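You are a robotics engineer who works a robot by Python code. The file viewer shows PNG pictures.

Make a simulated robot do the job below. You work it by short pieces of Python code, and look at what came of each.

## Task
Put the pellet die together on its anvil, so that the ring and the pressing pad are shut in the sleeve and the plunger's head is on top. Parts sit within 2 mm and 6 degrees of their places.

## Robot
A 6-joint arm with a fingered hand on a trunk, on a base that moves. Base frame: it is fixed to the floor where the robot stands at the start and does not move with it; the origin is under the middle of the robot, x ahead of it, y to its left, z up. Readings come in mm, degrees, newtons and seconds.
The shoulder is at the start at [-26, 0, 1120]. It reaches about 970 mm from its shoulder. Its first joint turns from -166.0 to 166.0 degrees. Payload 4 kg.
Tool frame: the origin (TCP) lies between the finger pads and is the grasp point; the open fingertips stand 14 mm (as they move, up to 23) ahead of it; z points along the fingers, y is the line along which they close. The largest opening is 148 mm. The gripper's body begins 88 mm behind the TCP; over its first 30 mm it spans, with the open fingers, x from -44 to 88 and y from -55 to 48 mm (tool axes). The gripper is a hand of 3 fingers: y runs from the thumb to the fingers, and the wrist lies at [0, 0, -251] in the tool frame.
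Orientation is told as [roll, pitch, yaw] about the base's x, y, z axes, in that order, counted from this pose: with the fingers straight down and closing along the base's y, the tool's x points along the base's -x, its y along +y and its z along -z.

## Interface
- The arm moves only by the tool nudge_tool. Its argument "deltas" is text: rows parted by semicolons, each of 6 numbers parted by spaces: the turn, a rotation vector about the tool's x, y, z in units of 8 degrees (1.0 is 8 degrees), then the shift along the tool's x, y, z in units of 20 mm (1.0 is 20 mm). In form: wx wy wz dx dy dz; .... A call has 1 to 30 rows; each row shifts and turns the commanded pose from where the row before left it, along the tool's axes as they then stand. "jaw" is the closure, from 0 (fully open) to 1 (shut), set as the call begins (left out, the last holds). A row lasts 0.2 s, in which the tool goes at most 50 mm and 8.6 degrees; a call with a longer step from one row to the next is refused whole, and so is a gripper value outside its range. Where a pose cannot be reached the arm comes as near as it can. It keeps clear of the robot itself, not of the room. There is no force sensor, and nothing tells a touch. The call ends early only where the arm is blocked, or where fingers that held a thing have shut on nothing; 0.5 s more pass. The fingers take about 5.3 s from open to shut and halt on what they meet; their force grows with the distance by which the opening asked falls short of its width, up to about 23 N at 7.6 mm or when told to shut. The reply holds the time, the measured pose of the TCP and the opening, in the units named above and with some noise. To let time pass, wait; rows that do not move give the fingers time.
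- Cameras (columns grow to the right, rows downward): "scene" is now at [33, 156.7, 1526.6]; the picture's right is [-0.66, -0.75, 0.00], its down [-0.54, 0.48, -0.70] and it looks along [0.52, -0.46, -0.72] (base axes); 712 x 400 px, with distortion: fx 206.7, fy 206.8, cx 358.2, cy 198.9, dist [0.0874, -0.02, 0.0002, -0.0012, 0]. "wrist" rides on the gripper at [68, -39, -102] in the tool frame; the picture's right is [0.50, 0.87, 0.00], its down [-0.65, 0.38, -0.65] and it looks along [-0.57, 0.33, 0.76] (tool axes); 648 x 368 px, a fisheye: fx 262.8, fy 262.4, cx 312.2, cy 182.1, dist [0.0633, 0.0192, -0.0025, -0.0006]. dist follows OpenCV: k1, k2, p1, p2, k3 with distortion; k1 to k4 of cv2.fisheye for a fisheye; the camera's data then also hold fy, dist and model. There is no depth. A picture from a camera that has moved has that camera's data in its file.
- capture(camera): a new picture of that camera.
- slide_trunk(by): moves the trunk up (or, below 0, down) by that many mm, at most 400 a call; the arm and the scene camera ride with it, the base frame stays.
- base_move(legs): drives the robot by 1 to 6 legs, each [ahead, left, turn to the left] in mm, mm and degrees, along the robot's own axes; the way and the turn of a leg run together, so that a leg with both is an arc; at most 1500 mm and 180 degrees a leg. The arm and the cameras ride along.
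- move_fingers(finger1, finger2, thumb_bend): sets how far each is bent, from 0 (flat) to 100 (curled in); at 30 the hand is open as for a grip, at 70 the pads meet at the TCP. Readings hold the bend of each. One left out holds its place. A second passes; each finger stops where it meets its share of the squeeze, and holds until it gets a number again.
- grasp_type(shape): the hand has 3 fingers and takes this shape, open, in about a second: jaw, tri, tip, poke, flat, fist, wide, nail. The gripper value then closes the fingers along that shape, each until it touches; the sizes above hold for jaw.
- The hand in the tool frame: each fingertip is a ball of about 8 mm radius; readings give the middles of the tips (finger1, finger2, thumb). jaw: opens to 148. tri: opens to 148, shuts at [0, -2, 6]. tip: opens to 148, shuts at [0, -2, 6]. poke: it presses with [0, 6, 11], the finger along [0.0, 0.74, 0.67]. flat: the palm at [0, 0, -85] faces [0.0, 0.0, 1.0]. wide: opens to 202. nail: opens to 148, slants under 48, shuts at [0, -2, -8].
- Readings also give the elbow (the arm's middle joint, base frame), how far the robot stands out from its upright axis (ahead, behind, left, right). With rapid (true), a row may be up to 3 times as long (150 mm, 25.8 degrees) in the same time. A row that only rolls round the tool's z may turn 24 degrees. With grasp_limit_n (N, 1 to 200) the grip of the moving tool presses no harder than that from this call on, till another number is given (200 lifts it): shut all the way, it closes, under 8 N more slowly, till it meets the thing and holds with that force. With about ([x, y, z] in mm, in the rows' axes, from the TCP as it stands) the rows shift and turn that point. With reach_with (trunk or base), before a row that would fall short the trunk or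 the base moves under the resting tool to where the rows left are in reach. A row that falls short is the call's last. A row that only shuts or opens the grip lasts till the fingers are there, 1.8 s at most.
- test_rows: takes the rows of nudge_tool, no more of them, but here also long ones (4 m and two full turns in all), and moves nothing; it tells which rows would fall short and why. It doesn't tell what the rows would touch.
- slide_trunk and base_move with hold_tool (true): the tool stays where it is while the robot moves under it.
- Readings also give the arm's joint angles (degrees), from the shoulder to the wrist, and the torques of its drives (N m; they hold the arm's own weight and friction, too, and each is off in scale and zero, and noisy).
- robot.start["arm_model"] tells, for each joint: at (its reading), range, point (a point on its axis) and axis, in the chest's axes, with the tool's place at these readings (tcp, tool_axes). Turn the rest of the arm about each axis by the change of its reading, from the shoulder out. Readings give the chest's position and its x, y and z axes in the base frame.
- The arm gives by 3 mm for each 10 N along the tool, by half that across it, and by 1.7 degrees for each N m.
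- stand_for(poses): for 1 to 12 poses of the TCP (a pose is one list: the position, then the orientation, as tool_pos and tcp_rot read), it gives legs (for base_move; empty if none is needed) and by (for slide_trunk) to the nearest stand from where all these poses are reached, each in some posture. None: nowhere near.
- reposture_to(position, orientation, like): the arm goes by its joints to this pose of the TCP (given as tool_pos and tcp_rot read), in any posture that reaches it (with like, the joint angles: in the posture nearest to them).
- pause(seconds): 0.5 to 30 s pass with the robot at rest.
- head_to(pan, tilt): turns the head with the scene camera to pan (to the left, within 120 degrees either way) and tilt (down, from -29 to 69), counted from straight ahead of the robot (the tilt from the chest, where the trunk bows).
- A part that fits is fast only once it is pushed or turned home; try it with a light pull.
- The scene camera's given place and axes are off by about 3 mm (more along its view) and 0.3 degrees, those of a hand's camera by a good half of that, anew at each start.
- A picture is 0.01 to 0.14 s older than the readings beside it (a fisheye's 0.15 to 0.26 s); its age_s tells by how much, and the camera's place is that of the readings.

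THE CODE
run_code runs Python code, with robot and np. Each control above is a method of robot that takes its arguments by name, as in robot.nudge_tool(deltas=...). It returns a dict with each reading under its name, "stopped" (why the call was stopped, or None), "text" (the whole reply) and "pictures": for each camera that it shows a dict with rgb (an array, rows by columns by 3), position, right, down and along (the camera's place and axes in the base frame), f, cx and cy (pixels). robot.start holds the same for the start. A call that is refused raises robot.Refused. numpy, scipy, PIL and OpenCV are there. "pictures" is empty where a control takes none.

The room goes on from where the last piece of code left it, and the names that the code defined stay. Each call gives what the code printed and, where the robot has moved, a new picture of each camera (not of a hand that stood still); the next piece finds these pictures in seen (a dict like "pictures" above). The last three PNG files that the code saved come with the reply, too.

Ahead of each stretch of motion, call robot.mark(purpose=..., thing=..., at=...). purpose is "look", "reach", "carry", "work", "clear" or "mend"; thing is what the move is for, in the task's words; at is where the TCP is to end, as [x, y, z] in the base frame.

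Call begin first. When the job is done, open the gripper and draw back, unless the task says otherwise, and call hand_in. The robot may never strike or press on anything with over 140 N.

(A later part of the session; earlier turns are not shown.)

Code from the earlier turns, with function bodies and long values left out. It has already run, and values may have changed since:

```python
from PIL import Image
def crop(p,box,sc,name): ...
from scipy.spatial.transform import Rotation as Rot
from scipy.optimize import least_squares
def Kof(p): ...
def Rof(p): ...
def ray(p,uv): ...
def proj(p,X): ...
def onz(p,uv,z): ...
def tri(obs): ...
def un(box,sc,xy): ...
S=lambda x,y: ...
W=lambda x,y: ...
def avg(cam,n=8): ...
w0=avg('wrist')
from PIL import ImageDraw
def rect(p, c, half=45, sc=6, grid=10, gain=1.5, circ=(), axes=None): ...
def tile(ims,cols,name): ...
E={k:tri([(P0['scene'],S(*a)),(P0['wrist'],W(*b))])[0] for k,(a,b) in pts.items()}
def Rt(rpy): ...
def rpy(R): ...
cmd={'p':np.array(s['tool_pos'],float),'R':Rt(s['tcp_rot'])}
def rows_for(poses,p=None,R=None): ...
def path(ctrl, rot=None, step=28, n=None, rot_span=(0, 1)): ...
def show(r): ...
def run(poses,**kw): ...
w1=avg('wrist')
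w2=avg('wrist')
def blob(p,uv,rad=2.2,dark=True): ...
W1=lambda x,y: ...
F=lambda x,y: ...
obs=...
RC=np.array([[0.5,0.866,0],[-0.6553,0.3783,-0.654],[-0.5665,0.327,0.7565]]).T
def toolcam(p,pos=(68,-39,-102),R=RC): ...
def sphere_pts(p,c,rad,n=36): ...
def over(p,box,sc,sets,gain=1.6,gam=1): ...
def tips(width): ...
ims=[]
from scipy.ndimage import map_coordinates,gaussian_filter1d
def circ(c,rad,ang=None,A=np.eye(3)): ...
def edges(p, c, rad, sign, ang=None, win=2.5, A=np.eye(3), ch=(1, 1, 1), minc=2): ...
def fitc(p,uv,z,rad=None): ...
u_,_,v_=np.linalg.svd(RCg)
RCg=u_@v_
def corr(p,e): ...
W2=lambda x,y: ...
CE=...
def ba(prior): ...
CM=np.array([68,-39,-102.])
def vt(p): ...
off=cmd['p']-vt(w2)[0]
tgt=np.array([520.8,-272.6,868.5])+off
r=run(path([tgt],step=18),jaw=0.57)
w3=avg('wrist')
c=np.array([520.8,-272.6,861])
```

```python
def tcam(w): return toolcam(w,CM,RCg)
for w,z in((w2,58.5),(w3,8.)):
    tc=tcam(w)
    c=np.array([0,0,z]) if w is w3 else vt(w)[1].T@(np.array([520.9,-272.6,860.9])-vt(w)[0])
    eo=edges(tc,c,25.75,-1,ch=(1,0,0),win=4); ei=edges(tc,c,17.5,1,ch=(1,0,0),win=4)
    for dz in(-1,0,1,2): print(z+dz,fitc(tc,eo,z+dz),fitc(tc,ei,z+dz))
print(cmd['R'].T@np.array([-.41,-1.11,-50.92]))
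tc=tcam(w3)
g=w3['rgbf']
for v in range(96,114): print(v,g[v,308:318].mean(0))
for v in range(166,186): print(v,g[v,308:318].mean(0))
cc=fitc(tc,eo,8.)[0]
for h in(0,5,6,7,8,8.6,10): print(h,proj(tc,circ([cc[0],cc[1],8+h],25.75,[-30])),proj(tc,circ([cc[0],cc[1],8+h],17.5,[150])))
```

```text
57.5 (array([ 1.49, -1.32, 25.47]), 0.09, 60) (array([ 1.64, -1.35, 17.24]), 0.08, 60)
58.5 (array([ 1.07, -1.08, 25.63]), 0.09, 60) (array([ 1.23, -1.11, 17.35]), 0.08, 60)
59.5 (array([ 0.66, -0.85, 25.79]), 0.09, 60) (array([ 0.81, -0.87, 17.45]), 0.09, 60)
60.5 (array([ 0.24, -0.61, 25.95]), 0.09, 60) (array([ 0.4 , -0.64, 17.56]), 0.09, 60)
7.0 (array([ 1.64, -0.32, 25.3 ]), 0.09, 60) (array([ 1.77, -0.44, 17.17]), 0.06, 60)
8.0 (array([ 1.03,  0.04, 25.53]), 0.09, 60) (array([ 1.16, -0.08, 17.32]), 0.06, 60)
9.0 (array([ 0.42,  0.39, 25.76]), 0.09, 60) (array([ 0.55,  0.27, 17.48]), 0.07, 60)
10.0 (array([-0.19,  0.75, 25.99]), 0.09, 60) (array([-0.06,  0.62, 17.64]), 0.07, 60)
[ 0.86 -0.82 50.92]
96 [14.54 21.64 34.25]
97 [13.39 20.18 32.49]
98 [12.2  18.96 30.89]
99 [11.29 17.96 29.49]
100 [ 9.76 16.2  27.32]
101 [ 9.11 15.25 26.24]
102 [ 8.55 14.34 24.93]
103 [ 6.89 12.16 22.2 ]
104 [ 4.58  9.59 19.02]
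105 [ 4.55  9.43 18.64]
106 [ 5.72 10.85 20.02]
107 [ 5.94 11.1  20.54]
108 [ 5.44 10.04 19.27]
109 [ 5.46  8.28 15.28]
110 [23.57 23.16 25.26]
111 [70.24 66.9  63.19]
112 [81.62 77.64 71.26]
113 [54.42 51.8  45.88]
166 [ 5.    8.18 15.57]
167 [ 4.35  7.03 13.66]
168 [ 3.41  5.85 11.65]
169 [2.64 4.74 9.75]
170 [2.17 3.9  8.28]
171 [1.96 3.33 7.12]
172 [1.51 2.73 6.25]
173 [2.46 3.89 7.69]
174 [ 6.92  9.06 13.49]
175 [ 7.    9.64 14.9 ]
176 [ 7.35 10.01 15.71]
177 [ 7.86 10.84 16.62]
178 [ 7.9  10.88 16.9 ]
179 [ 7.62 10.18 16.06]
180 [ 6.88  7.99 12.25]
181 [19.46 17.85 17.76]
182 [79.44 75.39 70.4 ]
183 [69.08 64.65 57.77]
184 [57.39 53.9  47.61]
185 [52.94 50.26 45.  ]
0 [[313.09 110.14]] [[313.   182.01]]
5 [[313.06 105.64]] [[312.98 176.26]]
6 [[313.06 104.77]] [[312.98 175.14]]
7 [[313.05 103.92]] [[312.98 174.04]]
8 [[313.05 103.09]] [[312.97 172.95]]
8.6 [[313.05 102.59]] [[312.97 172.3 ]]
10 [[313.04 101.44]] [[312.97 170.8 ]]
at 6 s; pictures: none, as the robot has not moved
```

```python
def tmove(d,n=1):
    return [(cmd['p']+cmd['R']@np.array(d,float)*i/n,cmd['R']) for i in range(1,n+1)]
def hold(n=1): return [(cmd['p'].copy(),cmd['R'])]*n
def look(r):
    w=avg('wrist'); w['r']=r; print('vt',vt(w)[0],rpy(vt(w)[1])); return w
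def fit3(tc,sets,c0,free_tilt=True):
    # sets: (uv, radius, height offset along the axis); returns centre and tilt (deg)
    def res(x):
        A=Rot.from_rotvec(np.radians([x[3],x[4],0])).as_matrix(); o=[x[3:5]*(1e-3 if free_tilt else 100)]
        for uv,rad,h in sets:
            d=ray(tc,uv); c=x[:3]+A[:,2]*h; t=((c-tc['position'])@A[:,2])/(d@A[:,2]); X=tc['position']+d*t[:,None]
            o.append(np.linalg.norm(X-c,axis=1)-rad)
        return np.concatenate(o)
    f=least_squares(res,np.r_[c0,0,0],loss='soft_l1',f_scale=.15); return f.x,round(float(np.median(np.abs(f.fun))),3)
def ringfit(w,c,free=True):
    tc=tcam(w);A=np.eye(3)
    for win in(5,2.5):
        eo=edges(tc,c,25.6,-1,ch=(1,0,0),win=win,A=A); ei=edges(tc,c,17.36,1,ch=(1,0,0),win=win,A=A)
        x,e=fit3(tc,[(eo,25.6,0),(ei,17.36,0)],c,free); c=x[:3];A=Rot.from_rotvec(np.radians([x[3],x[4],0])).as_matrix()
    return x,e
print(ringfit(w3,[1,0,8]),ringfit(w3,[1,0,8],False))
r=run(tmove([.7,0,1.8])); w4=look(r); print(ringfit(w4,[0,0,6.5]),ringfit(w4,[0,0,6.5],False))
r=run(hold(1),jaw=1,grasp_limit_n=10); w5=look(r); print(ringfit(w5,[0,0,6.5]),ringfit(w5,[0,0,6.5],False))
over(w5,(200,80,430,260),6,[],1.3,.6).save('a.png')
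```

```text
(array([ 0.84,  0.15,  8.47,  0.06, -0.37]), 0.059) (array([ 0.94,  0.07,  8.26,  0.  , -0.  ]), 0.07)
cmd [ 519.97 -273.41  867.28] [ 0.  0. 26.]
  stopped None
  time 6.6
  tool_pos [519.9, -274.5, 867.9]
  tcp_rot [0.2, -0.2, 25.8]
  width 64.3
  bend [53.0, 53.0, 53.0]
  fingertips [[34.0, 20.6, 4.9], [-34.0, 20.5, 6.1], [0.1, -39.7, 5.7]]
  joint angles [27.1, 46.4, 0.0, 76.6, 5.1, 50.2, -145.9]
  joint torques [2.13, -21.39, -0.02, -7.07, -0.22, -0.24, -0.07]
  chest position [-56.1, 0.2, 1123.8]
  robot x, y, heading [-1.1, -1.6, -0.1]
vt [ 520.65 -273.35  869.28] [ 0.33 -0.3  25.9 ]
(array([ 0.42,  0.5 ,  8.35,  0.02, -0.5 ]), 0.064) (array([ 0.55,  0.39,  8.08, -0.  , -0.  ]), 0.067)
cmd [ 519.97 -273.41  867.28] [ 0.  0. 26.]
  stopped None
  time 8.2
  tool_pos [520.6, -275.3, 870.0]
  tcp_rot [0.1, 0.0, 25.8]
  width 49.3
  bend [56.0, 58.0, 59.0]
  fingertips [[29.0, 16.8, 5.5], [-27.3, 15.5, 3.8], [-0.4, -27.5, 4.5]]
  joint angles [27.0, 46.4, 0.0, 76.7, 4.8, 50.0, -145.6]
  joint torques [0.74, -23.09, -0.05, -8.22, 0.13, -0.4, -0.01]
  chest position [-56.0, 1.0, 1123.3]
  robot x, y, heading [-1.1, -1.6, -0.1]
vt [ 520.58 -272.72  868.62] [ 0.2   0.02 25.87]
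(array([ 0.16,  4.51,  6.56,  0.16, -0.06]), 0.064) (array([ 0.11,  4.51,  6.62,  0.  , -0.  ]), 0.077)
at 8 s; pictures: scene, wrist, a.png
```

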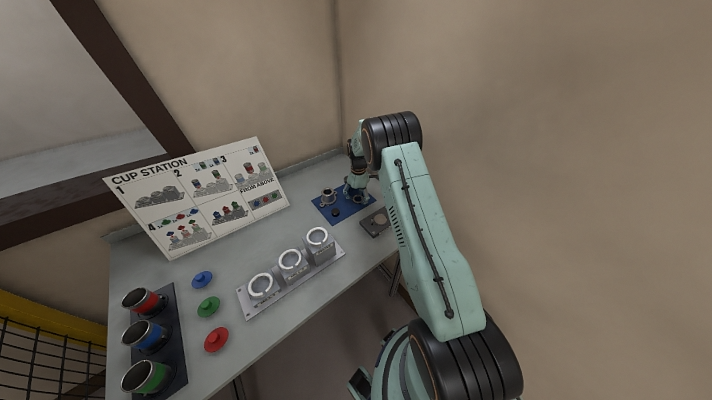

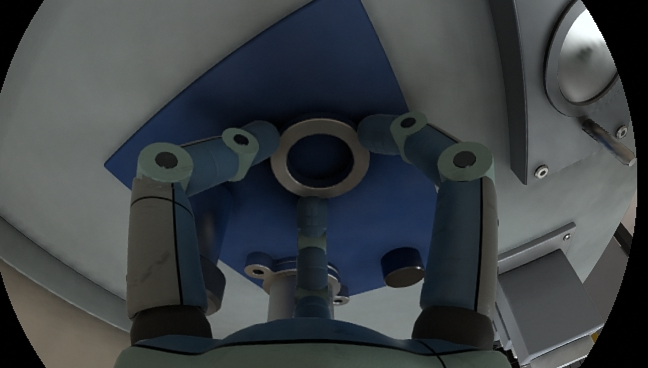

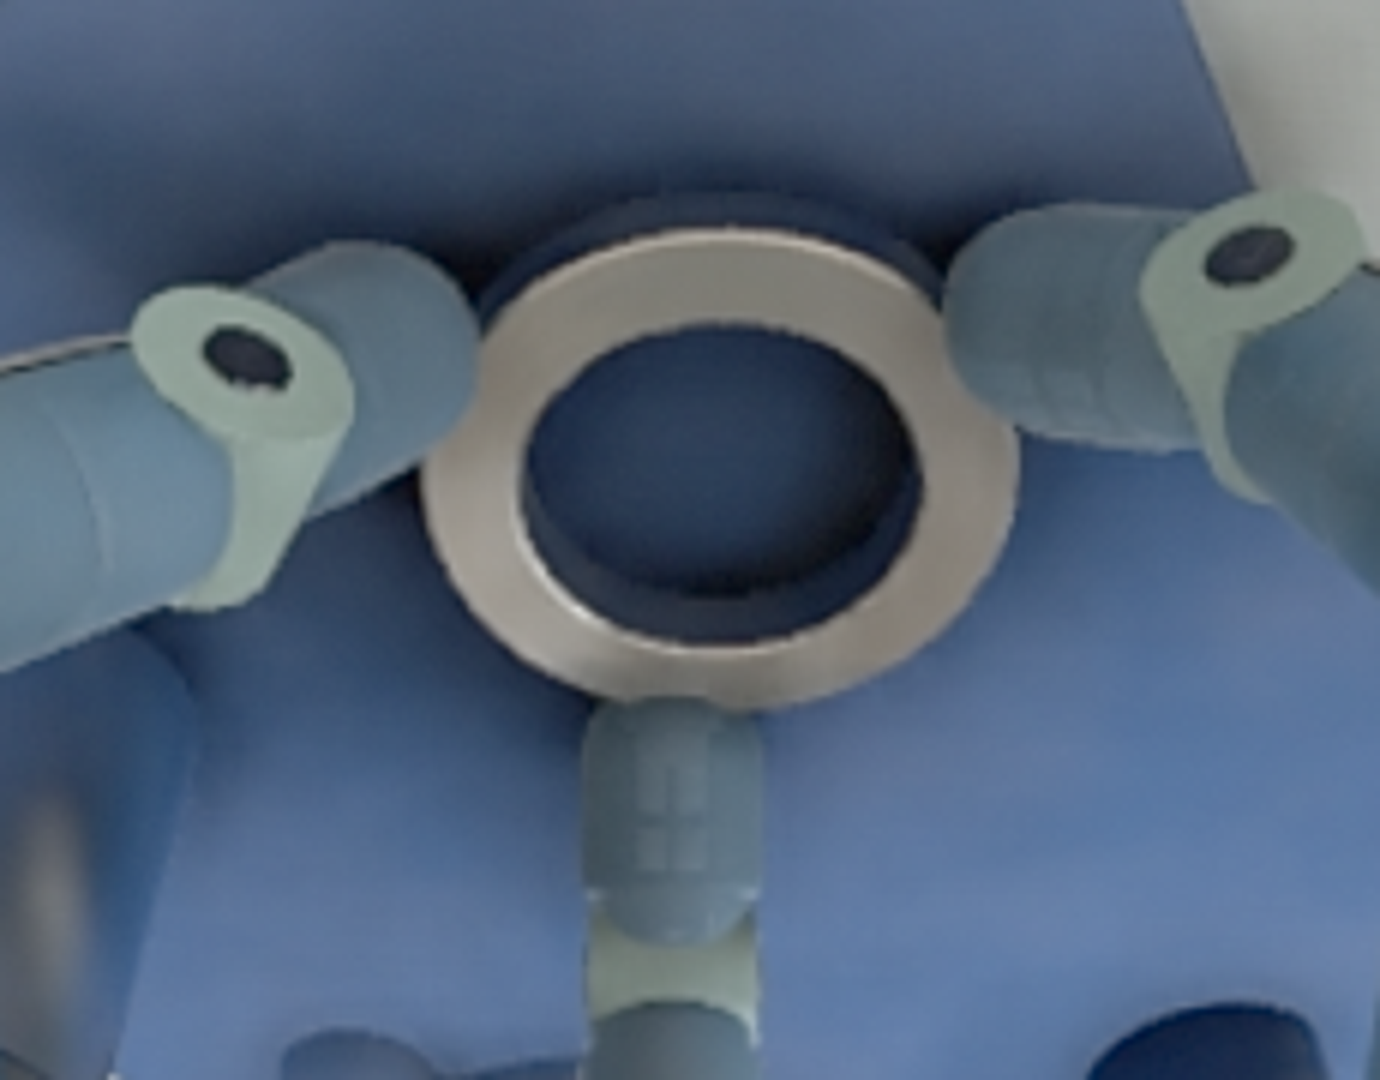

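```python
robot.mark(purpose='carry',thing='ring',at=[369,-260,884])
r=run([(cmd['p']+[0,0,z],cmd['R']) for z in(4,11,19)]); w6=look(r); print(ringfit(w6,[0,4.5,6.5]),ringfit(w6,[0,4.5,6.5],False))
over(w6,(200,80,430,260),6,[],1.3,.6).save('a.png')
```

```text
cmd [ 519.97 -273.41  886.28] [ 0.  0. 26.]
  stopped stopped in row 3: the held thing left the tool; the commanded pose is now the measured one
  time 9.4
  tool_pos [520.4, -274.0, 885.5]
  tcp_rot [0.1, -0.2, 25.8]
  width 29.4
  bend [67.0, 67.0, 64.0]
  fingertips [[14.4, 7.7, 3.0], [-15.5, 7.5, 2.9], [-0.1, -14.9, 3.4]]
  joint angles [27.1, 44.6, 0.0, 77.0, 4.8, 51.5, -145.7]
  joint torques [1.62, -25.23, 0.18, -10.14, -0.12, 0.05, -0.04]
  chest position [-55.8, 0.3, 1124.8]
  robot x, y, heading [-1.1, -1.6, -0.1]
vt [ 520.22 -271.91  885.03] [ 0.19 -0.21 25.82]
(array([ 5.13,  2.24, -4.42,  9.63,  3.79]), 0.109) (array([ 4.42,  2.78, -1.22,  0.  ,  0.  ]), 0.108)
at 10 s; pictures: scene, wrist, a.png
```

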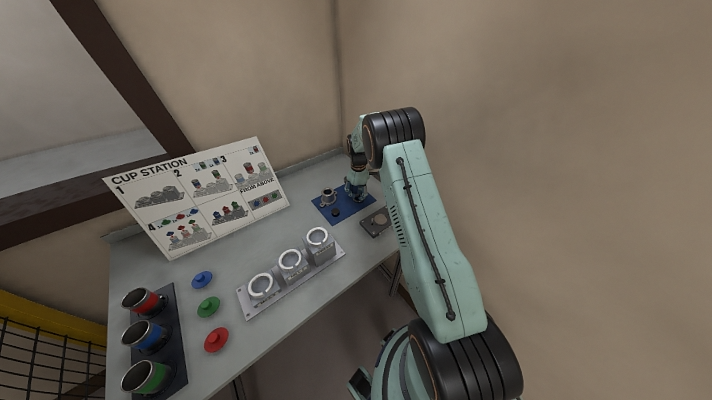

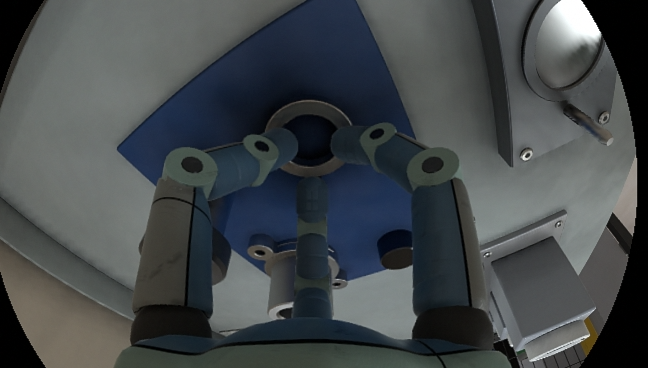

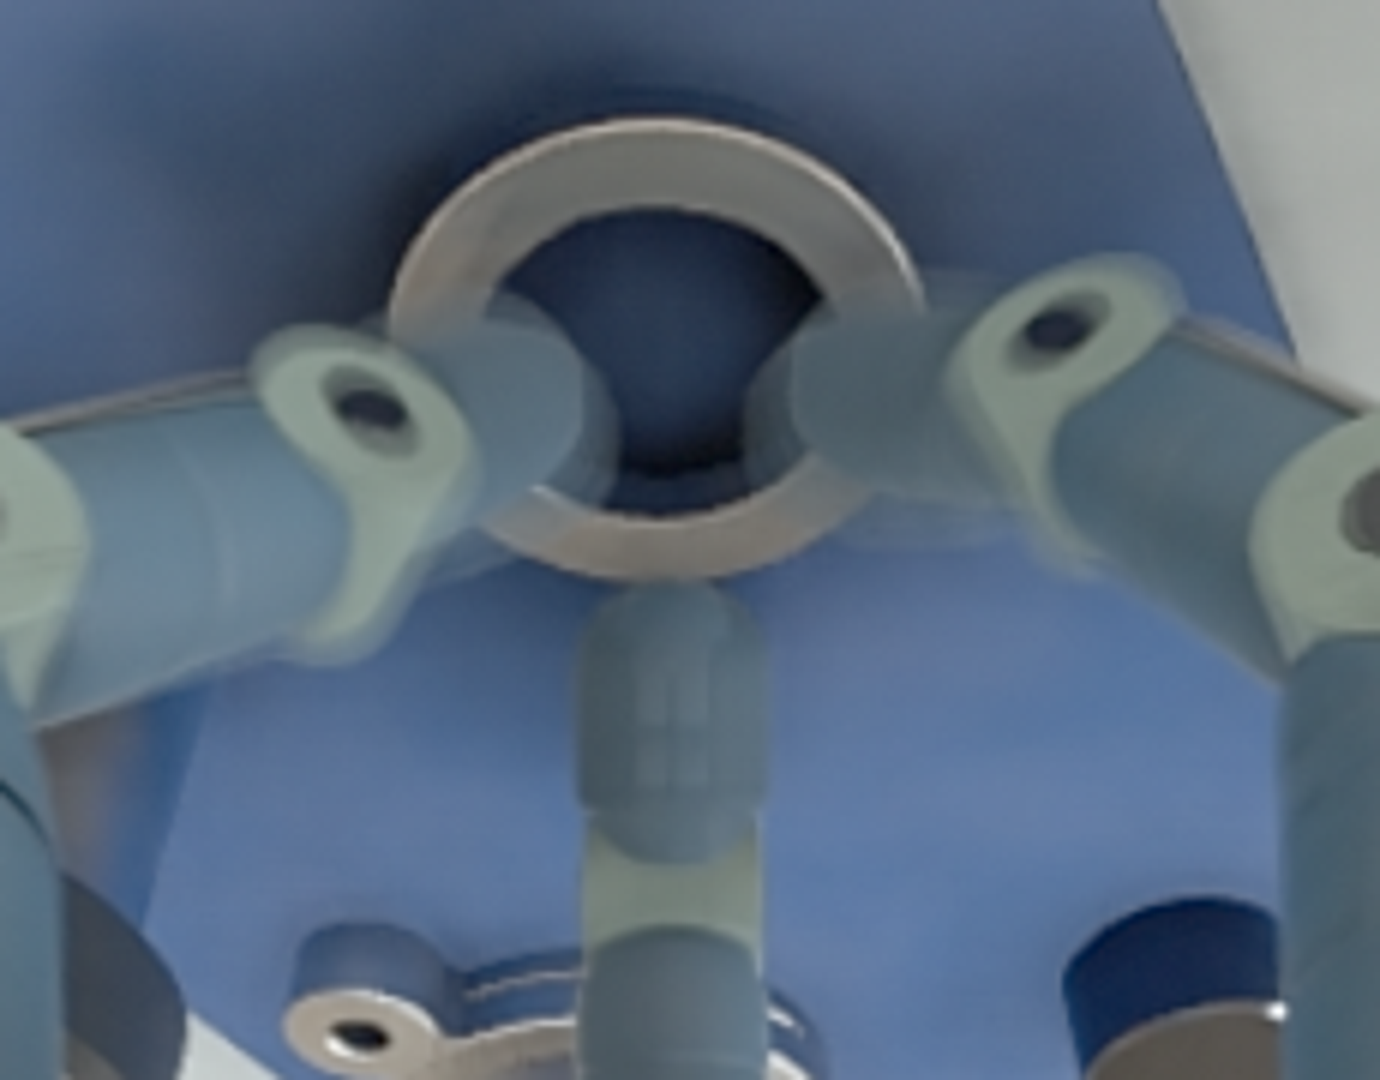

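```python
w7=avg('wrist'); print(vt(w7)[0],rpy(vt(w7)[1]))
print(ringfit(w7,[0,-1,25]),ringfit(w7,[0,-1,25],False))
x=ringfit(w7,[0,-1,25],False)[0]; tc=tcam(w7)
over(w7,(150,60,480,300),4.5,[proj(tc,circ(x[:3],25.6)),proj(tc,circ(x[:3],17.36))],1.3,.6).save('a.png')
print(robot.test_rows(deltas='0 0 0 0 0 0')['text'])
# finger joints in their planes (side faces about 9 mm off the plane)
def onplane(tc,uv,n,d0):
    d=ray(tc,uv)[0]; return tc['position']+d*(d0-tc['position']@n)/(d@n)
A3=lambda x,y:un((200,80),6,(x,y))
for nm,uv,n,u in(('thumb dip w3',A3(116,301),[1,0,0],[0,-1,0]),('f1 dip w3',A3(1293,232),[.5,-.866,0],[.866,.5,0]),('thumb dip w5',A3(247,358),[1,0,0],[0,-1,0]),('f1 dip w5',A3(1249,255),[.5,-.866,0],[.866,.5,0]),('thumb pip',(146,158),[1,0,0],[0,-1,0]),('f1 pip',(469,158),[.5,-.866,0],[.866,.5,0])):
    X=onplane(tc,uv,np.array(n),9.5); print(nm,X@np.array(u),X[2])
```

```text
[ 520.21 -271.9   884.98] [ 0.2  -0.21 25.82]
(array([-0.73, -1.34, 23.13, -0.69,  0.66]), 0.08) (array([-0.76, -1.39, 23.02, -0.  ,  0.  ]), 0.107)
every row is in reach
fingertips at the last pose, as now bent (base frame): [[508.0, -273.0, 880.0], [527.0, -263.0, 880.0], [524.0, -281.0, 880.0]]
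thumb dip w3 46.084256963466856 -17.108675820866296
f1 dip w3 51.852533616024914 -12.835101998202916
thumb dip w5 36.967304705492296 -17.0123780003574
f1 dip w5 48.57310039518819 -13.206809947595119
thumb pip 61.453411745502706 -45.54071143136299
f1 pip 59.24721384847591 -44.21469930036952
at 10 s; pictures: scene, wrist, a.png
```

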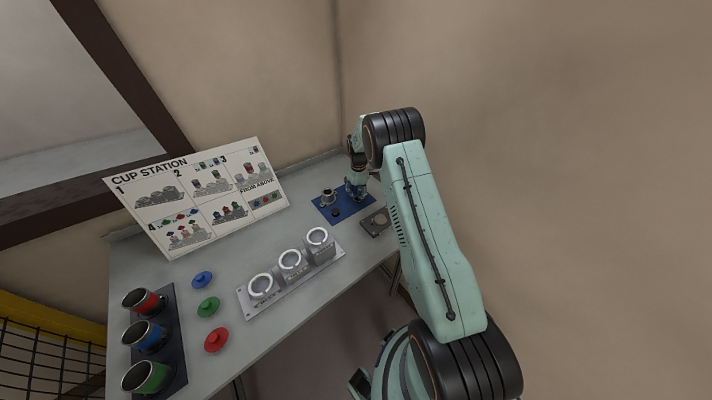

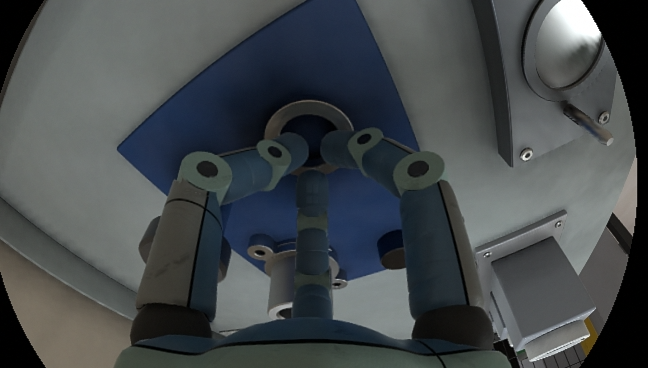

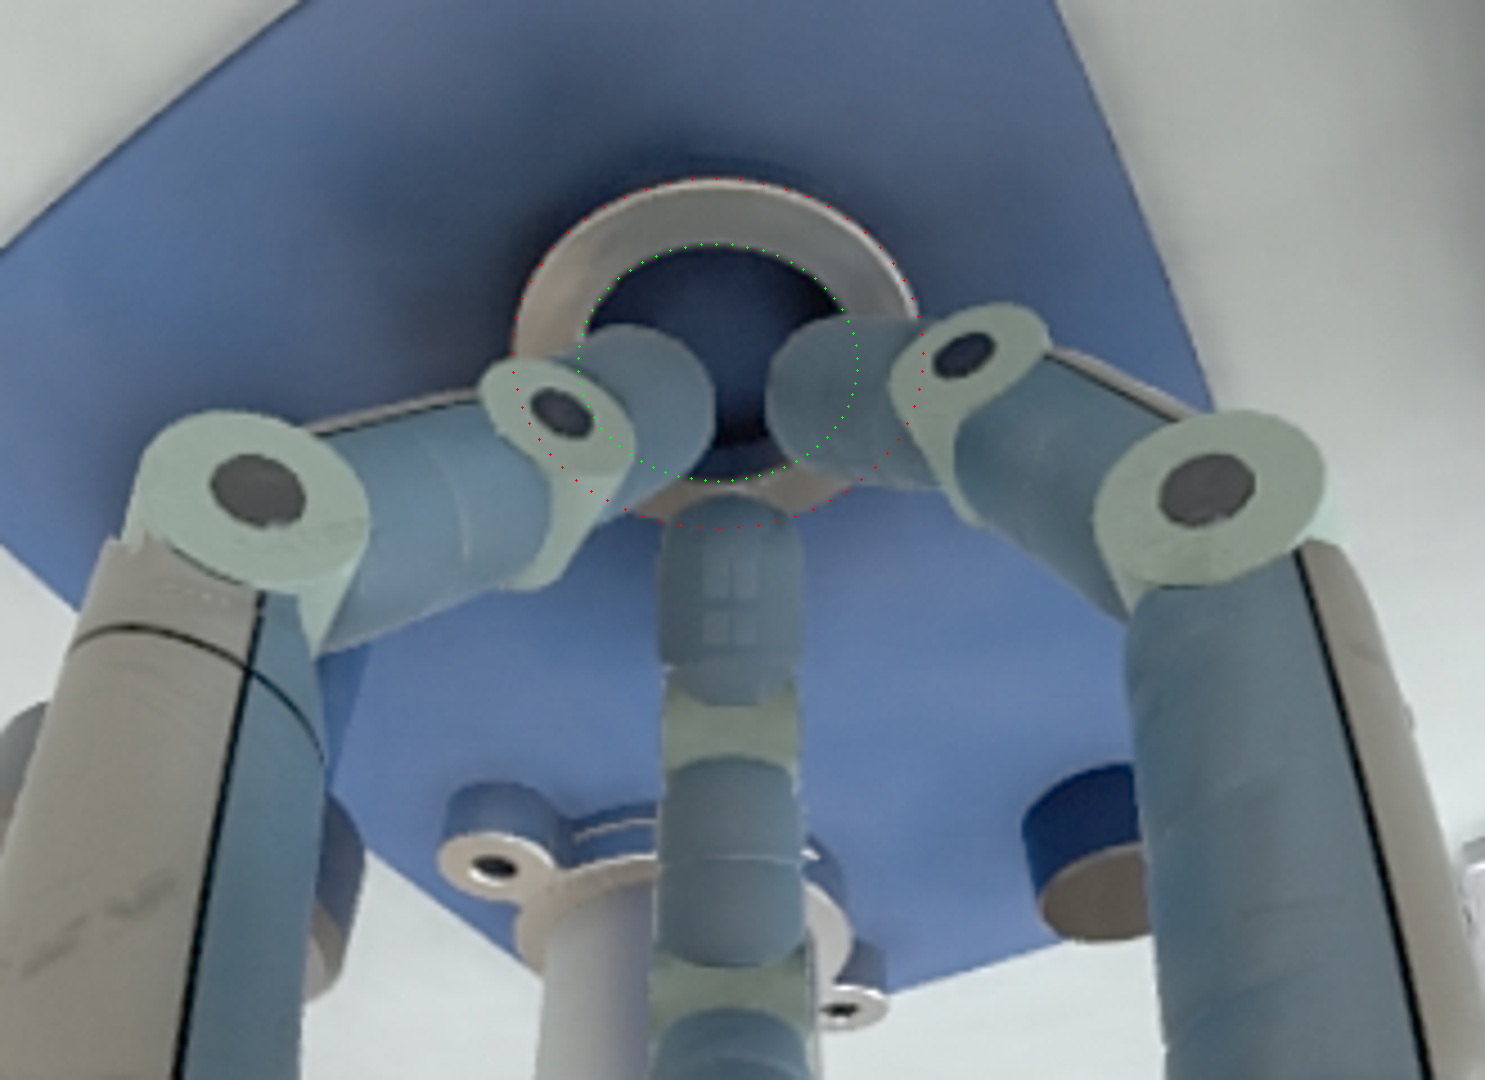

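```python
cmd['p']=np.array([520.1,-272.6,884.0]); cmd['R']=Rt([.15,-.15,25.85])
robot.mark(purpose='mend',thing='ring',at=[521,-273,858])
r=run(path([[521.0,-273.3,889]],[0,0,26],n=1),jaw=0.6,grasp_limit_n=5)
r=robot.grasp_type(shape='nail'); show(r)
r=run(hold(2),jaw=0.605)
w8=look(r); print(r['text'])
print(ringfit(w8,[0,0,28]),ringfit(w8,[0,0,28],False))
over(w8,(150,60,480,300),4.5,[],1.3,.6).save('a.png')
```

```text
cmd [ 521.  -273.3  889. ] [ 0.  0. 26.]
  stopped None
  time 11.0
  tool_pos [520.1, -275.2, 892.1]
  tcp_rot [0.1, -0.2, 25.8]
  width 55.4
  bend [55.0, 55.0, 55.0]
  fingertips [[31.4, 18.4, 6.0], [-31.9, 18.3, 6.1], [0.0, -35.7, 6.3]]
  joint angles [27.1, 44.2, 0.0, 76.8, 4.8, 52.1, -145.6]
  joint torques [1.76, -25.24, 0.04, -10.29, -0.13, 0.07, -0.04]
  chest position [-55.9, 0.4, 1124.8]
  robot x, y, heading [-1.1, -1.6, -0.1]
  stopped None
  time 11.9
  tool_pos [520.3, -275.4, 891.7]
  tcp_rot [0.1, -0.2, 25.8]
  width 140.4
  bend [31.0, 31.0, 32.0]
  fingertips [[69.2, 41.1, 6.3], [-68.6, 40.8, 6.2], [-1.0, -80.8, 6.3]]
  joint angles [27.1, 44.3, 0.0, 76.7, 4.8, 52.1, -145.6]
  joint torques [1.65, -25.82, -0.04, -9.96, -0.11, 0.0, -0.02]
  chest position [-55.8, 0.3, 1124.8]
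  robot x, y, heading [-1.1, -1.6, -0.1]
cmd [ 521.  -273.3  889. ] [ 0.  0. 26.]
  stopped None
  time 14.3
  tool_pos [520.3, -275.3, 891.7]
  tcp_rot [0.1, -0.2, 25.8]
  width 56.7
  bend [57.0, 56.0, 47.0]
  fingertips [[31.7, 17.8, -2.4], [-32.1, 18.1, -2.2], [0.2, -37.0, -1.9]]
  joint angles [27.1, 44.3, 0.0, 76.7, 4.8, 52.1, -145.6]
  joint torques [1.62, -25.77, -0.07, -10.01, -0.13, -0.02, -0.04]
  chest position [-55.8, 0.3, 1124.8]
  robot x, y, heading [-1.1, -1.6, -0.1]
vt [ 521.06 -272.74  890.15] [ 0.15 -0.04 25.91]
time: 14.3
tool_pos: [520.3, -275.3, 891.7]
tcp_rot: [0.1, -0.2, 25.8]
width: 56.7
shape: nail
bend: [57.0, 56.0, 47.0]
fingertips: [[31.7, 17.8, -2.4], [-32.1, 18.1, -2.2], [0.2, -37.0, -1.9]]
joint angles: [27.1, 44.3, 0.0, 76.7, 4.8, 52.1, -145.6]
joint torques: [1.62, -25.77, -0.07, -10.01, -0.13, -0.02, -0.04]
elbow: [261.7, -131.0, 1325.6]
joints allow a turn about the tool's z of: [310.0, -20.0]
trunk travel left (down, up): [-270.0, 47.0]
robot x, y, heading: [-1.1, -1.6, -0.1]
stands out: [579.0, 281.0, 359.0, 367.0]
chest position: [-55.8, 0.3, 1124.8]
chest axes: [[0.9906, 0.0, -0.1371], [0.0, 1.0, 0.0], [0.1371, 0.0, 0.9906]]
head pan, tilt: [-41.4, 45.9]
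(array([-0.56, -0.55, 28.83, -0.03,  0.44]), 0.083) (array([-0.66, -0.48, 29.07, -0.  ,  0.  ]), 0.084)
at 14 s; pictures: scene, wrist, a.png
```

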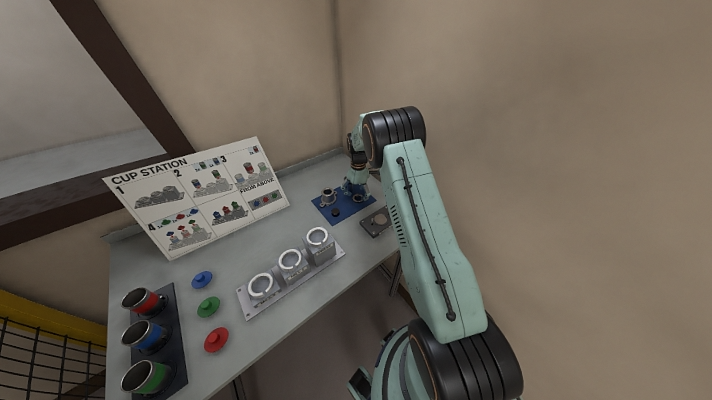

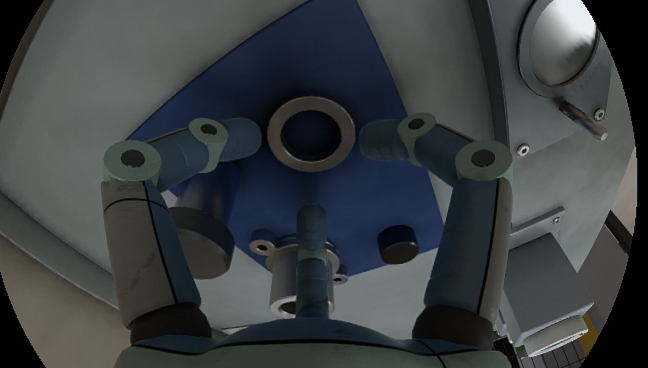

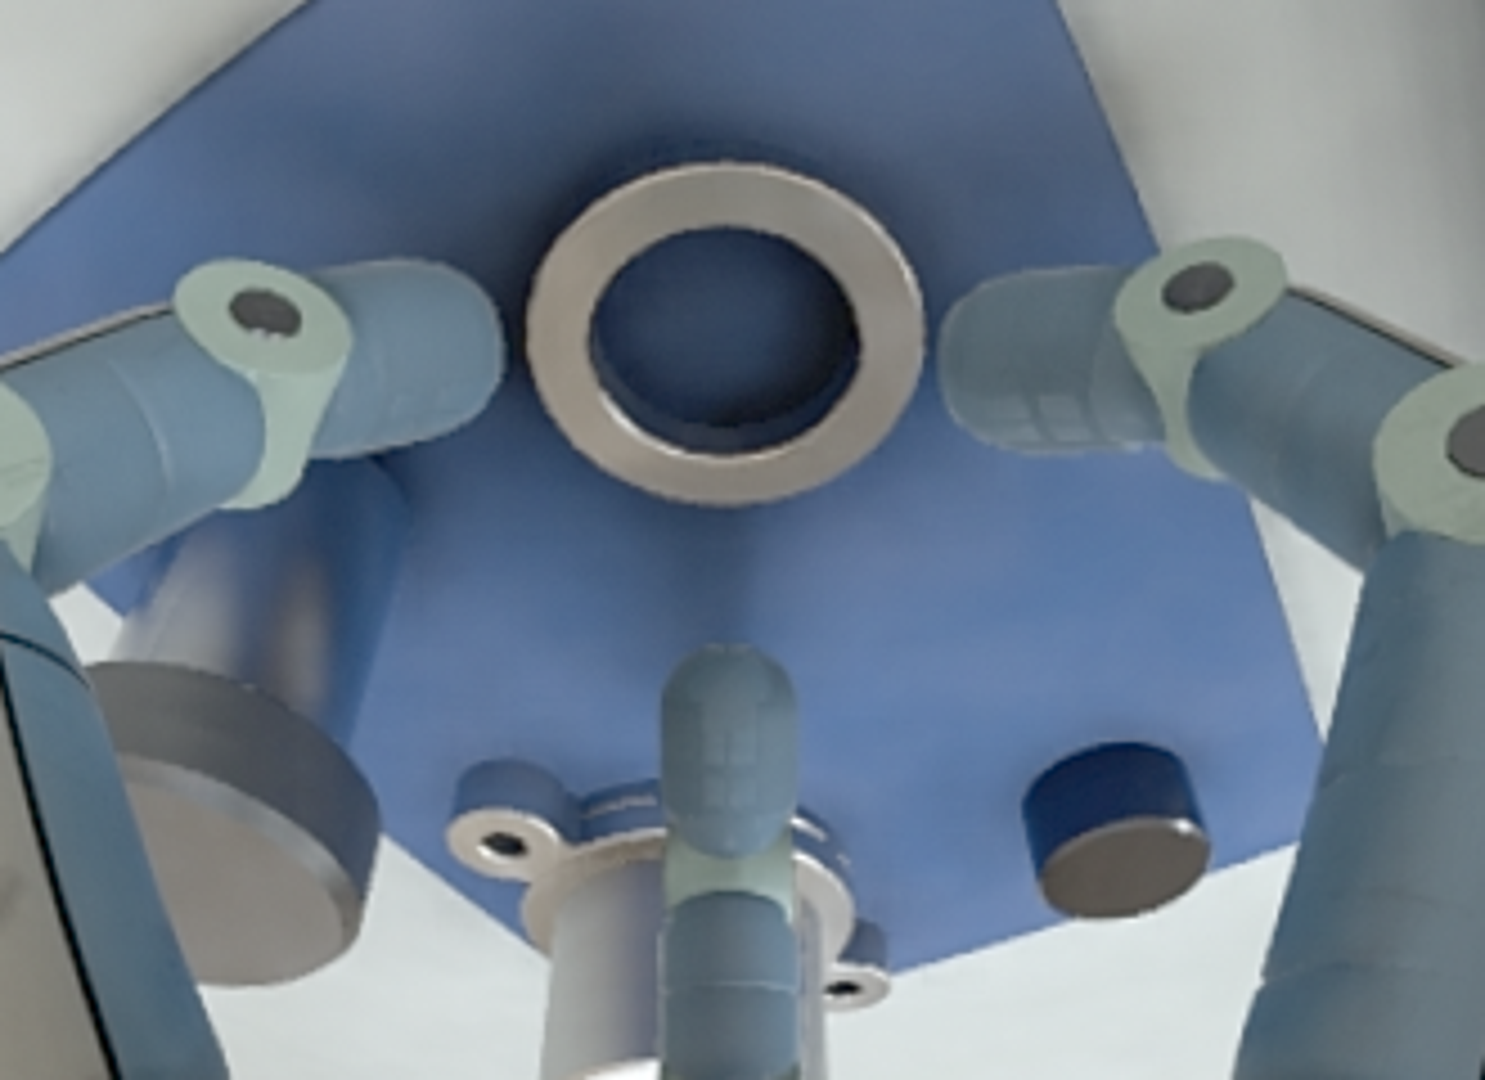

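```python
r=run(path([cmd['p']+cmd['R']@np.array([-.6,-.5,29.0])],step=12)); w9=look(r)
print(ringfit(w9,[0,0,1]),ringfit(w9,[0,0,1],False))
over(w9,(180,80,450,260),5,[],1.3,.6).save('a.png')
```

```text
cmd [ 521.76 -273.49  860.  ] [ 0.  0. 26.]
  stopped None
  time 15.6
  tool_pos [521.1, -275.1, 863.1]
  tcp_rot [0.1, -0.2, 25.8]
  width 56.2
  bend [56.0, 56.0, 47.0]
  fingertips [[31.7, 17.8, -2.4], [-32.1, 18.1, -2.2], [0.2, -37.0, -1.9]]
  joint angles [27.0, 47.1, 0.0, 76.5, 5.0, 49.5, -145.8]
  joint torques [1.28, -26.11, -0.02, -9.06, -0.19, -0.02, 0.04]
  chest position [-55.9, 0.4, 1124.8]
  robot x, y, heading [-1.1, -1.6, -0.1]
vt [ 520.8  -274.99  862.22] [ 0.12 -0.2  25.86]
(array([-0.18,  0.17,  1.14, -0.11, -0.31]), 0.069) (array([-0.06,  0.09,  0.93, -0.  , -0.  ]), 0.073)
at 16 s; pictures: scene, wrist, a.png
```

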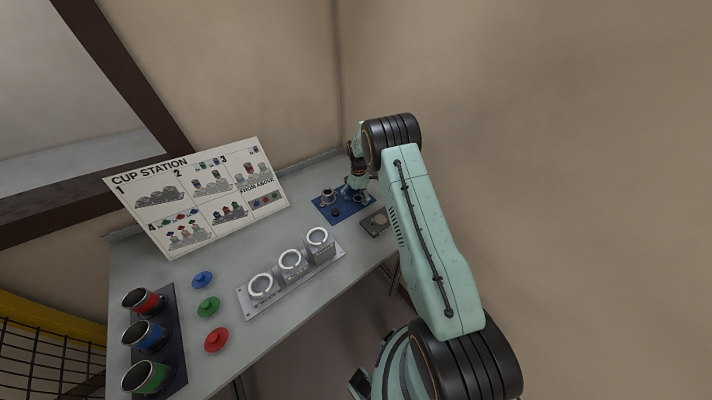

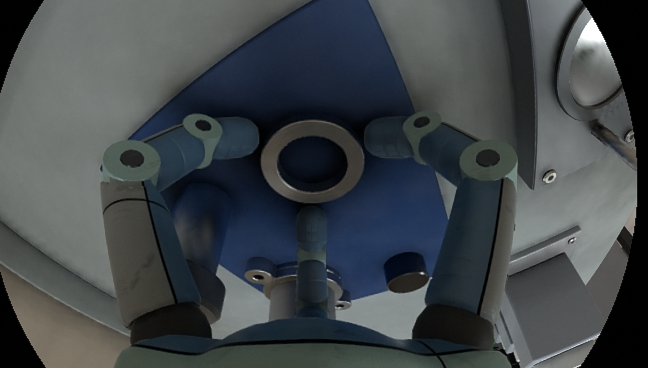

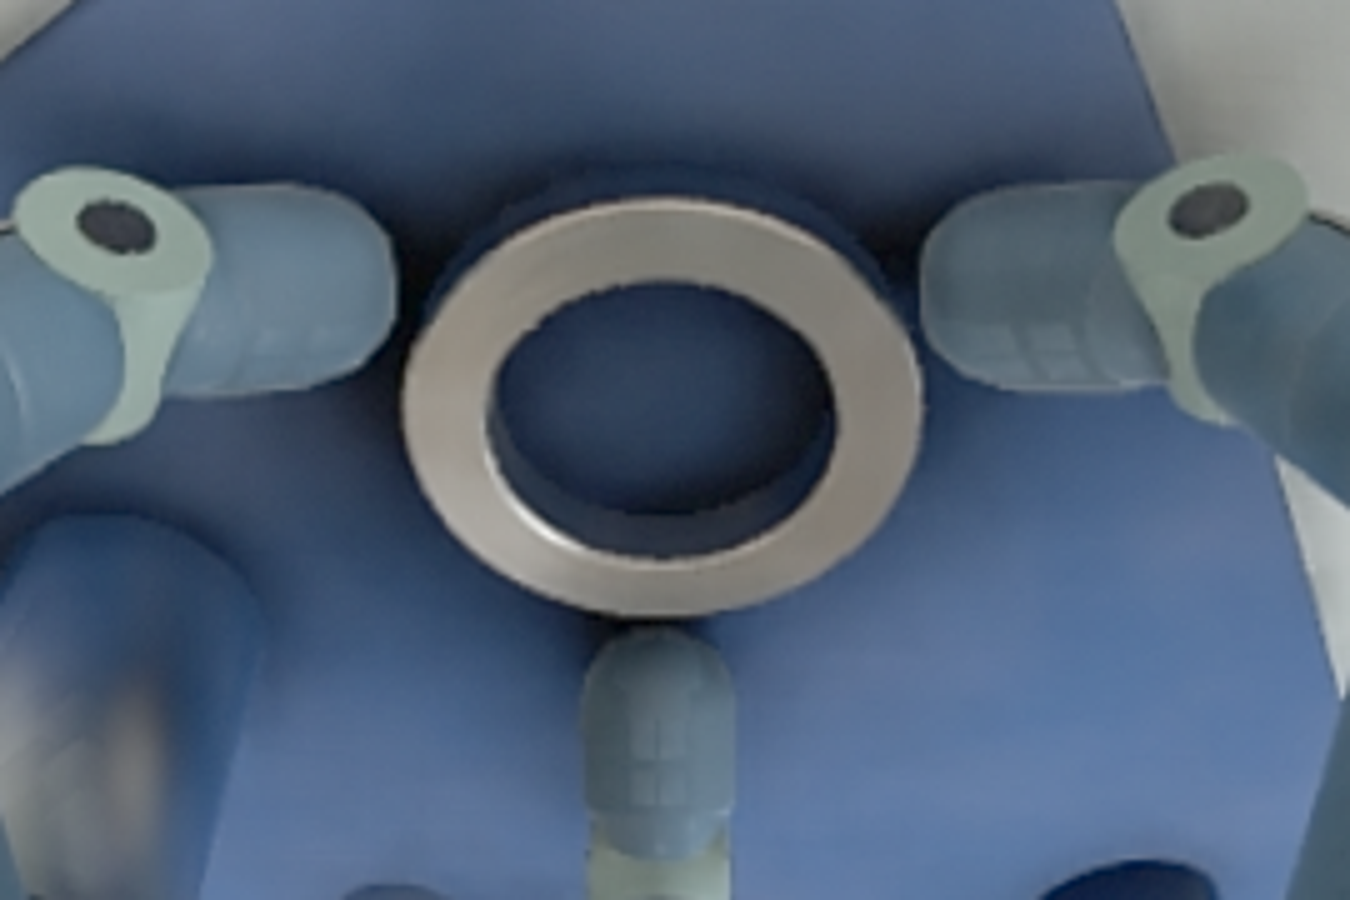

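```python
r=run(tmove([0,0,1.0])); w10=look(r)
print(ringfit(w10,[0,0,1]),ringfit(w10,[0,0,1],False))
def tipim(w,box=(180,90,450,250),sc=4):
    tc=tcam(w); return over(w,box,sc,[sphere_pts(tc,c,8.5) for c in w['r']['fingertips']],1.3,.6)
tile([tipim(w9),tipim(w10)],1,'a.png')
```

```text
cmd [ 521.76 -273.49  859.  ] [ 0.  0. 26.]
  stopped None
  time 16.1
  tool_pos [521.7, -275.1, 861.7]
  tcp_rot [0.1, -0.2, 25.8]
  width 58.0
  bend [56.0, 56.0, 44.0]
  fingertips [[31.7, 17.8, -2.4], [-32.1, 18.1, -2.2], [-0.1, -36.8, -3.0]]
  joint angles [26.9, 47.0, 0.0, 76.6, 4.9, 49.3, -145.7]
  joint torques [1.42, -24.62, -0.04, -9.29, -0.1, 0.02, -0.04]
  chest position [-55.8, 0.3, 1124.8]
  robot x, y, heading [-1.1, -1.6, -0.1]
vt [ 521.5  -272.89  862.65] [ 0.07 -0.17 25.87]
(array([-0.46,  0.16,  0.57,  0.03, -0.3 ]), 0.06) (array([-0.37,  0.09,  0.41, -0.  , -0.  ]), 0.063)
at 16 s; pictures: scene, wrist, a.png
```

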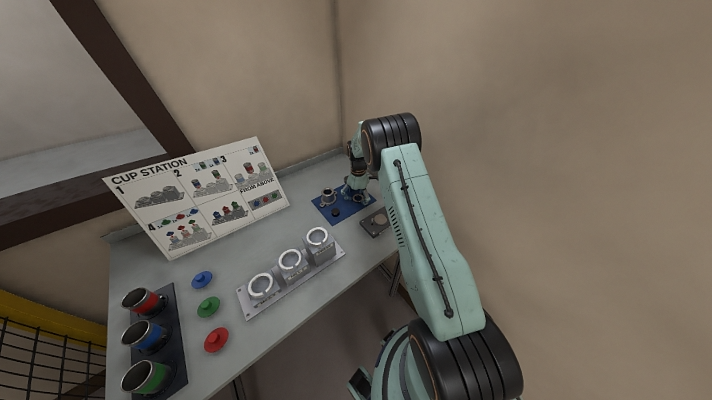

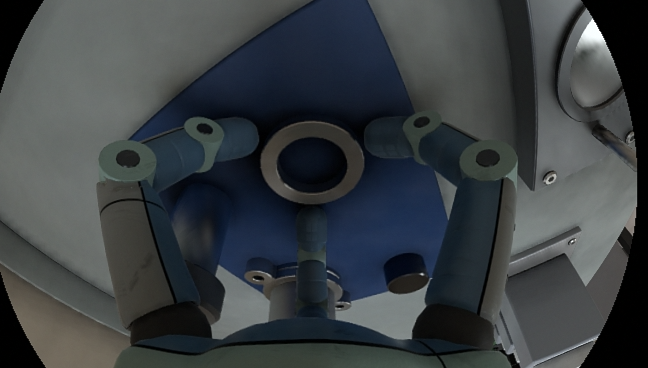

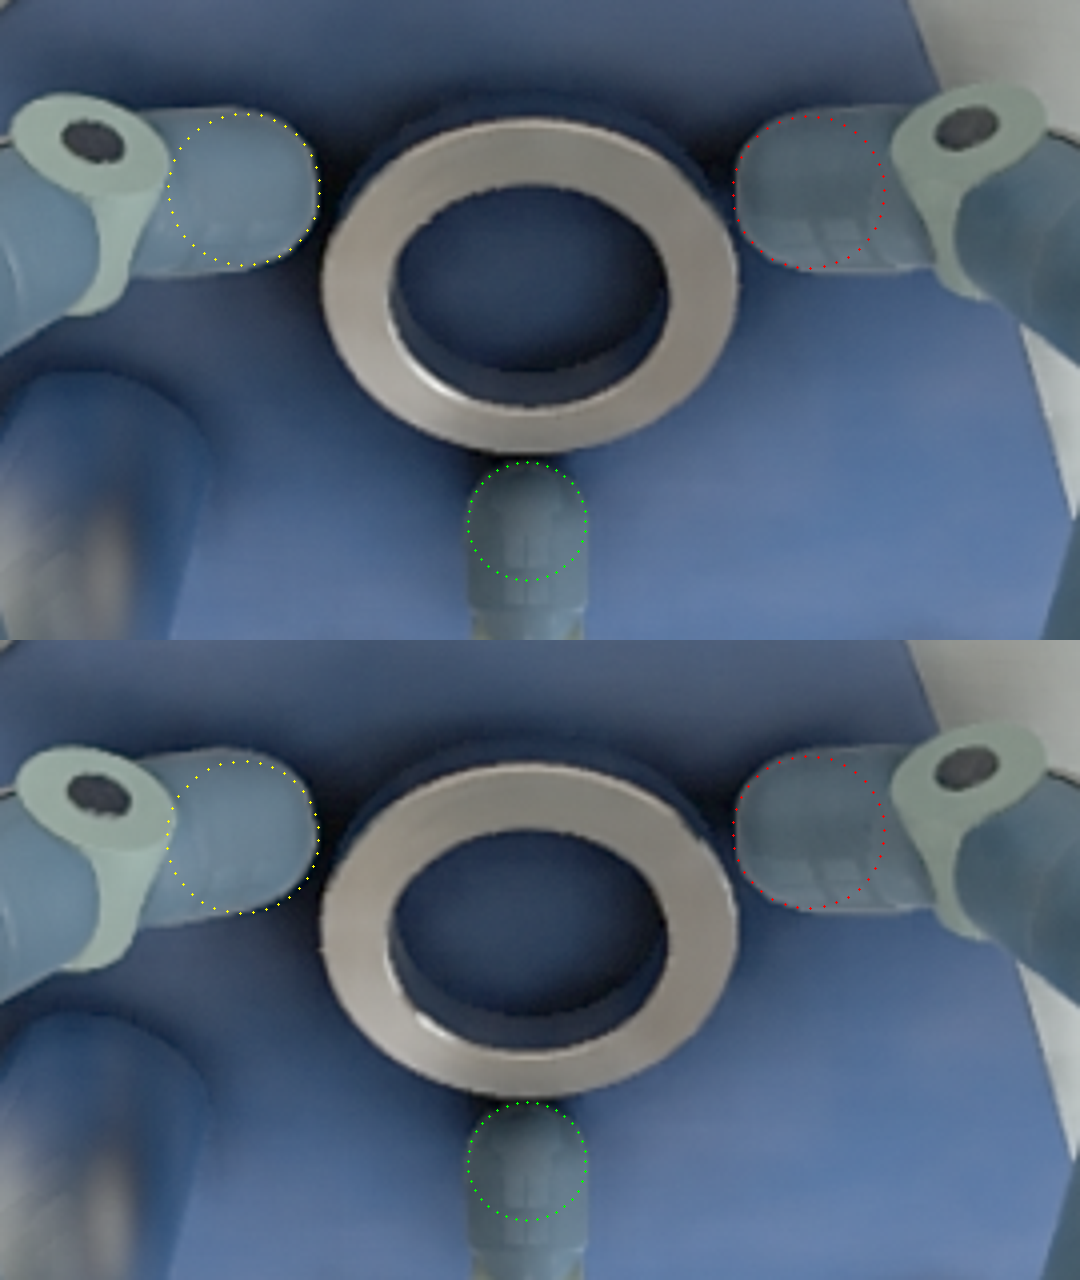

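```python
r=run(hold(1),jaw=1,grasp_limit_n=5); w11=look(r)
print(ringfit(w11,[0,1,0]),ringfit(w11,[0,1,0],False))
tile([tipim(w10),tipim(w11)],1,'a.png')
```

```text
cmd [ 521.76 -273.49  859.  ] [ 0.  0. 26.]
  stopped None
  time 17.6
  tool_pos [521.4, -274.6, 861.5]
  tcp_rot [0.1, -0.2, 25.8]
  width 45.8
  bend [62.0, 63.0, 50.0]
  fingertips [[25.5, 14.5, -8.0], [-25.7, 14.2, -7.9], [0.1, -30.9, -7.0]]
  joint angles [26.9, 47.1, 0.0, 76.6, 5.0, 49.4, -145.8]
  joint torques [2.18, -26.07, 0.1, -9.68, -0.23, -0.22, -0.03]
  chest position [-56.0, 0.5, 1124.8]
  robot x, y, heading [-1.1, -1.6, -0.1]
vt [ 521.21 -272.38  862.49] [ 0.14 -0.16 25.87]
(array([-0.66, -0.6 , -0.11,  0.07,  0.03]), 0.079) (array([-0.69, -0.59, -0.07,  0.  , -0.  ]), 0.081)
at 18 s; pictures: scene, wrist, a.png
```

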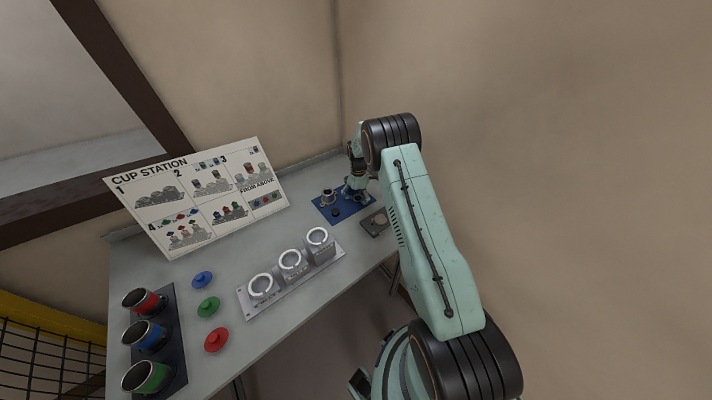

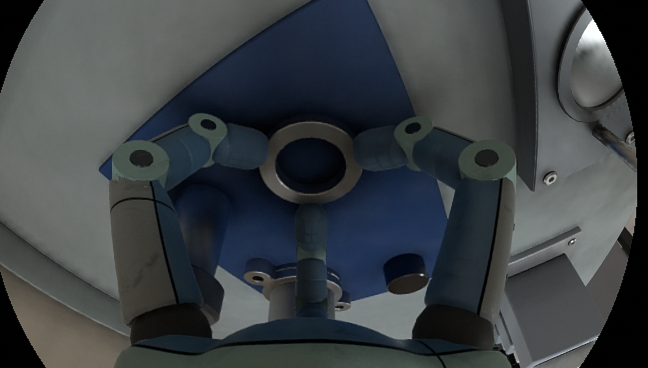

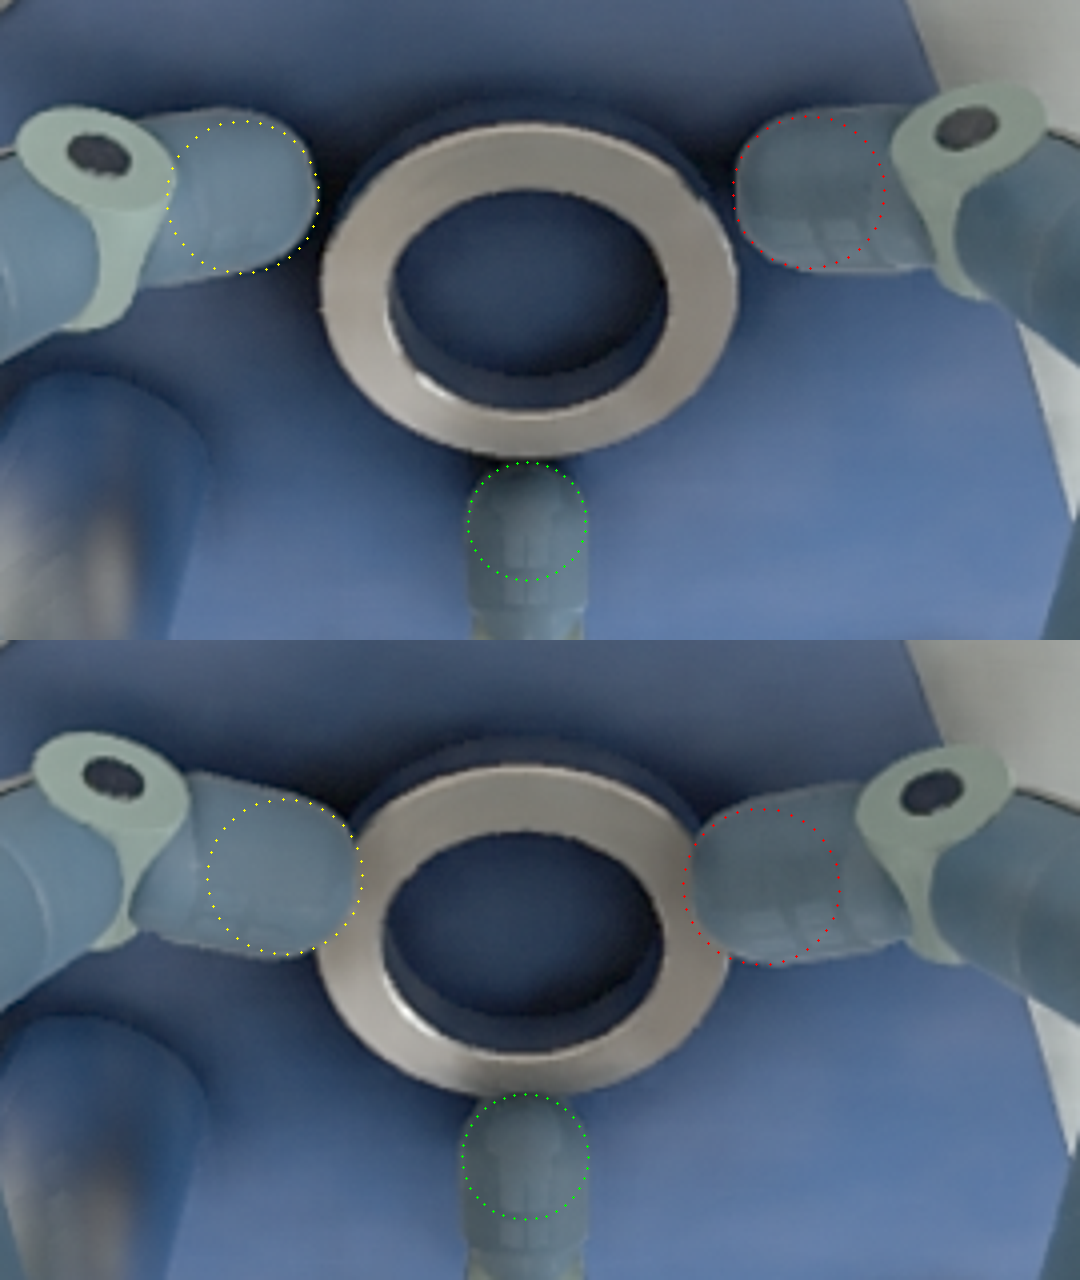

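```python
robot.mark(purpose='carry',thing='ring',at=[368,-256,878])
r=run([(cmd['p']+[0,0,z],cmd['R']) for z in(2,6)]); w12=look(r); print(ringfit(w12,[-.6,-.6,2]),ringfit(w12,[-.6,-.6,2],False))
tile([tipim(w11),tipim(w12)],1,'a.png')
```

```text
cmd [ 521.76 -273.49  865.  ] [ 0.  0. 26.]
  stopped None
  time 18.5
  tool_pos [522.0, -275.1, 867.0]
  tcp_rot [0.1, -0.2, 25.8]
  width 45.0
  bend [62.0, 63.0, 50.0]
  fingertips [[25.5, 14.5, -8.0], [-24.8, 14.4, -7.2], [0.1, -30.8, -7.0]]
  joint angles [27.0, 46.7, 0.0, 76.4, 4.9, 50.0, -145.7]
  joint torques [1.8, -26.68, -0.08, -10.38, -0.14, 0.09, -0.04]
  chest position [-55.8, 0.3, 1124.8]
  robot x, y, heading [-1.1, -1.6, -0.1]
vt [ 522.58 -273.56  866.37] [ 0.14 -0.15 25.79]
(array([-0.58, -0.84,  0.12,  0.39,  0.36]), 0.069) (array([-0.82, -0.73,  0.49,  0.  ,  0.  ]), 0.079)
at 19 s; pictures: scene, wrist, a.png
```

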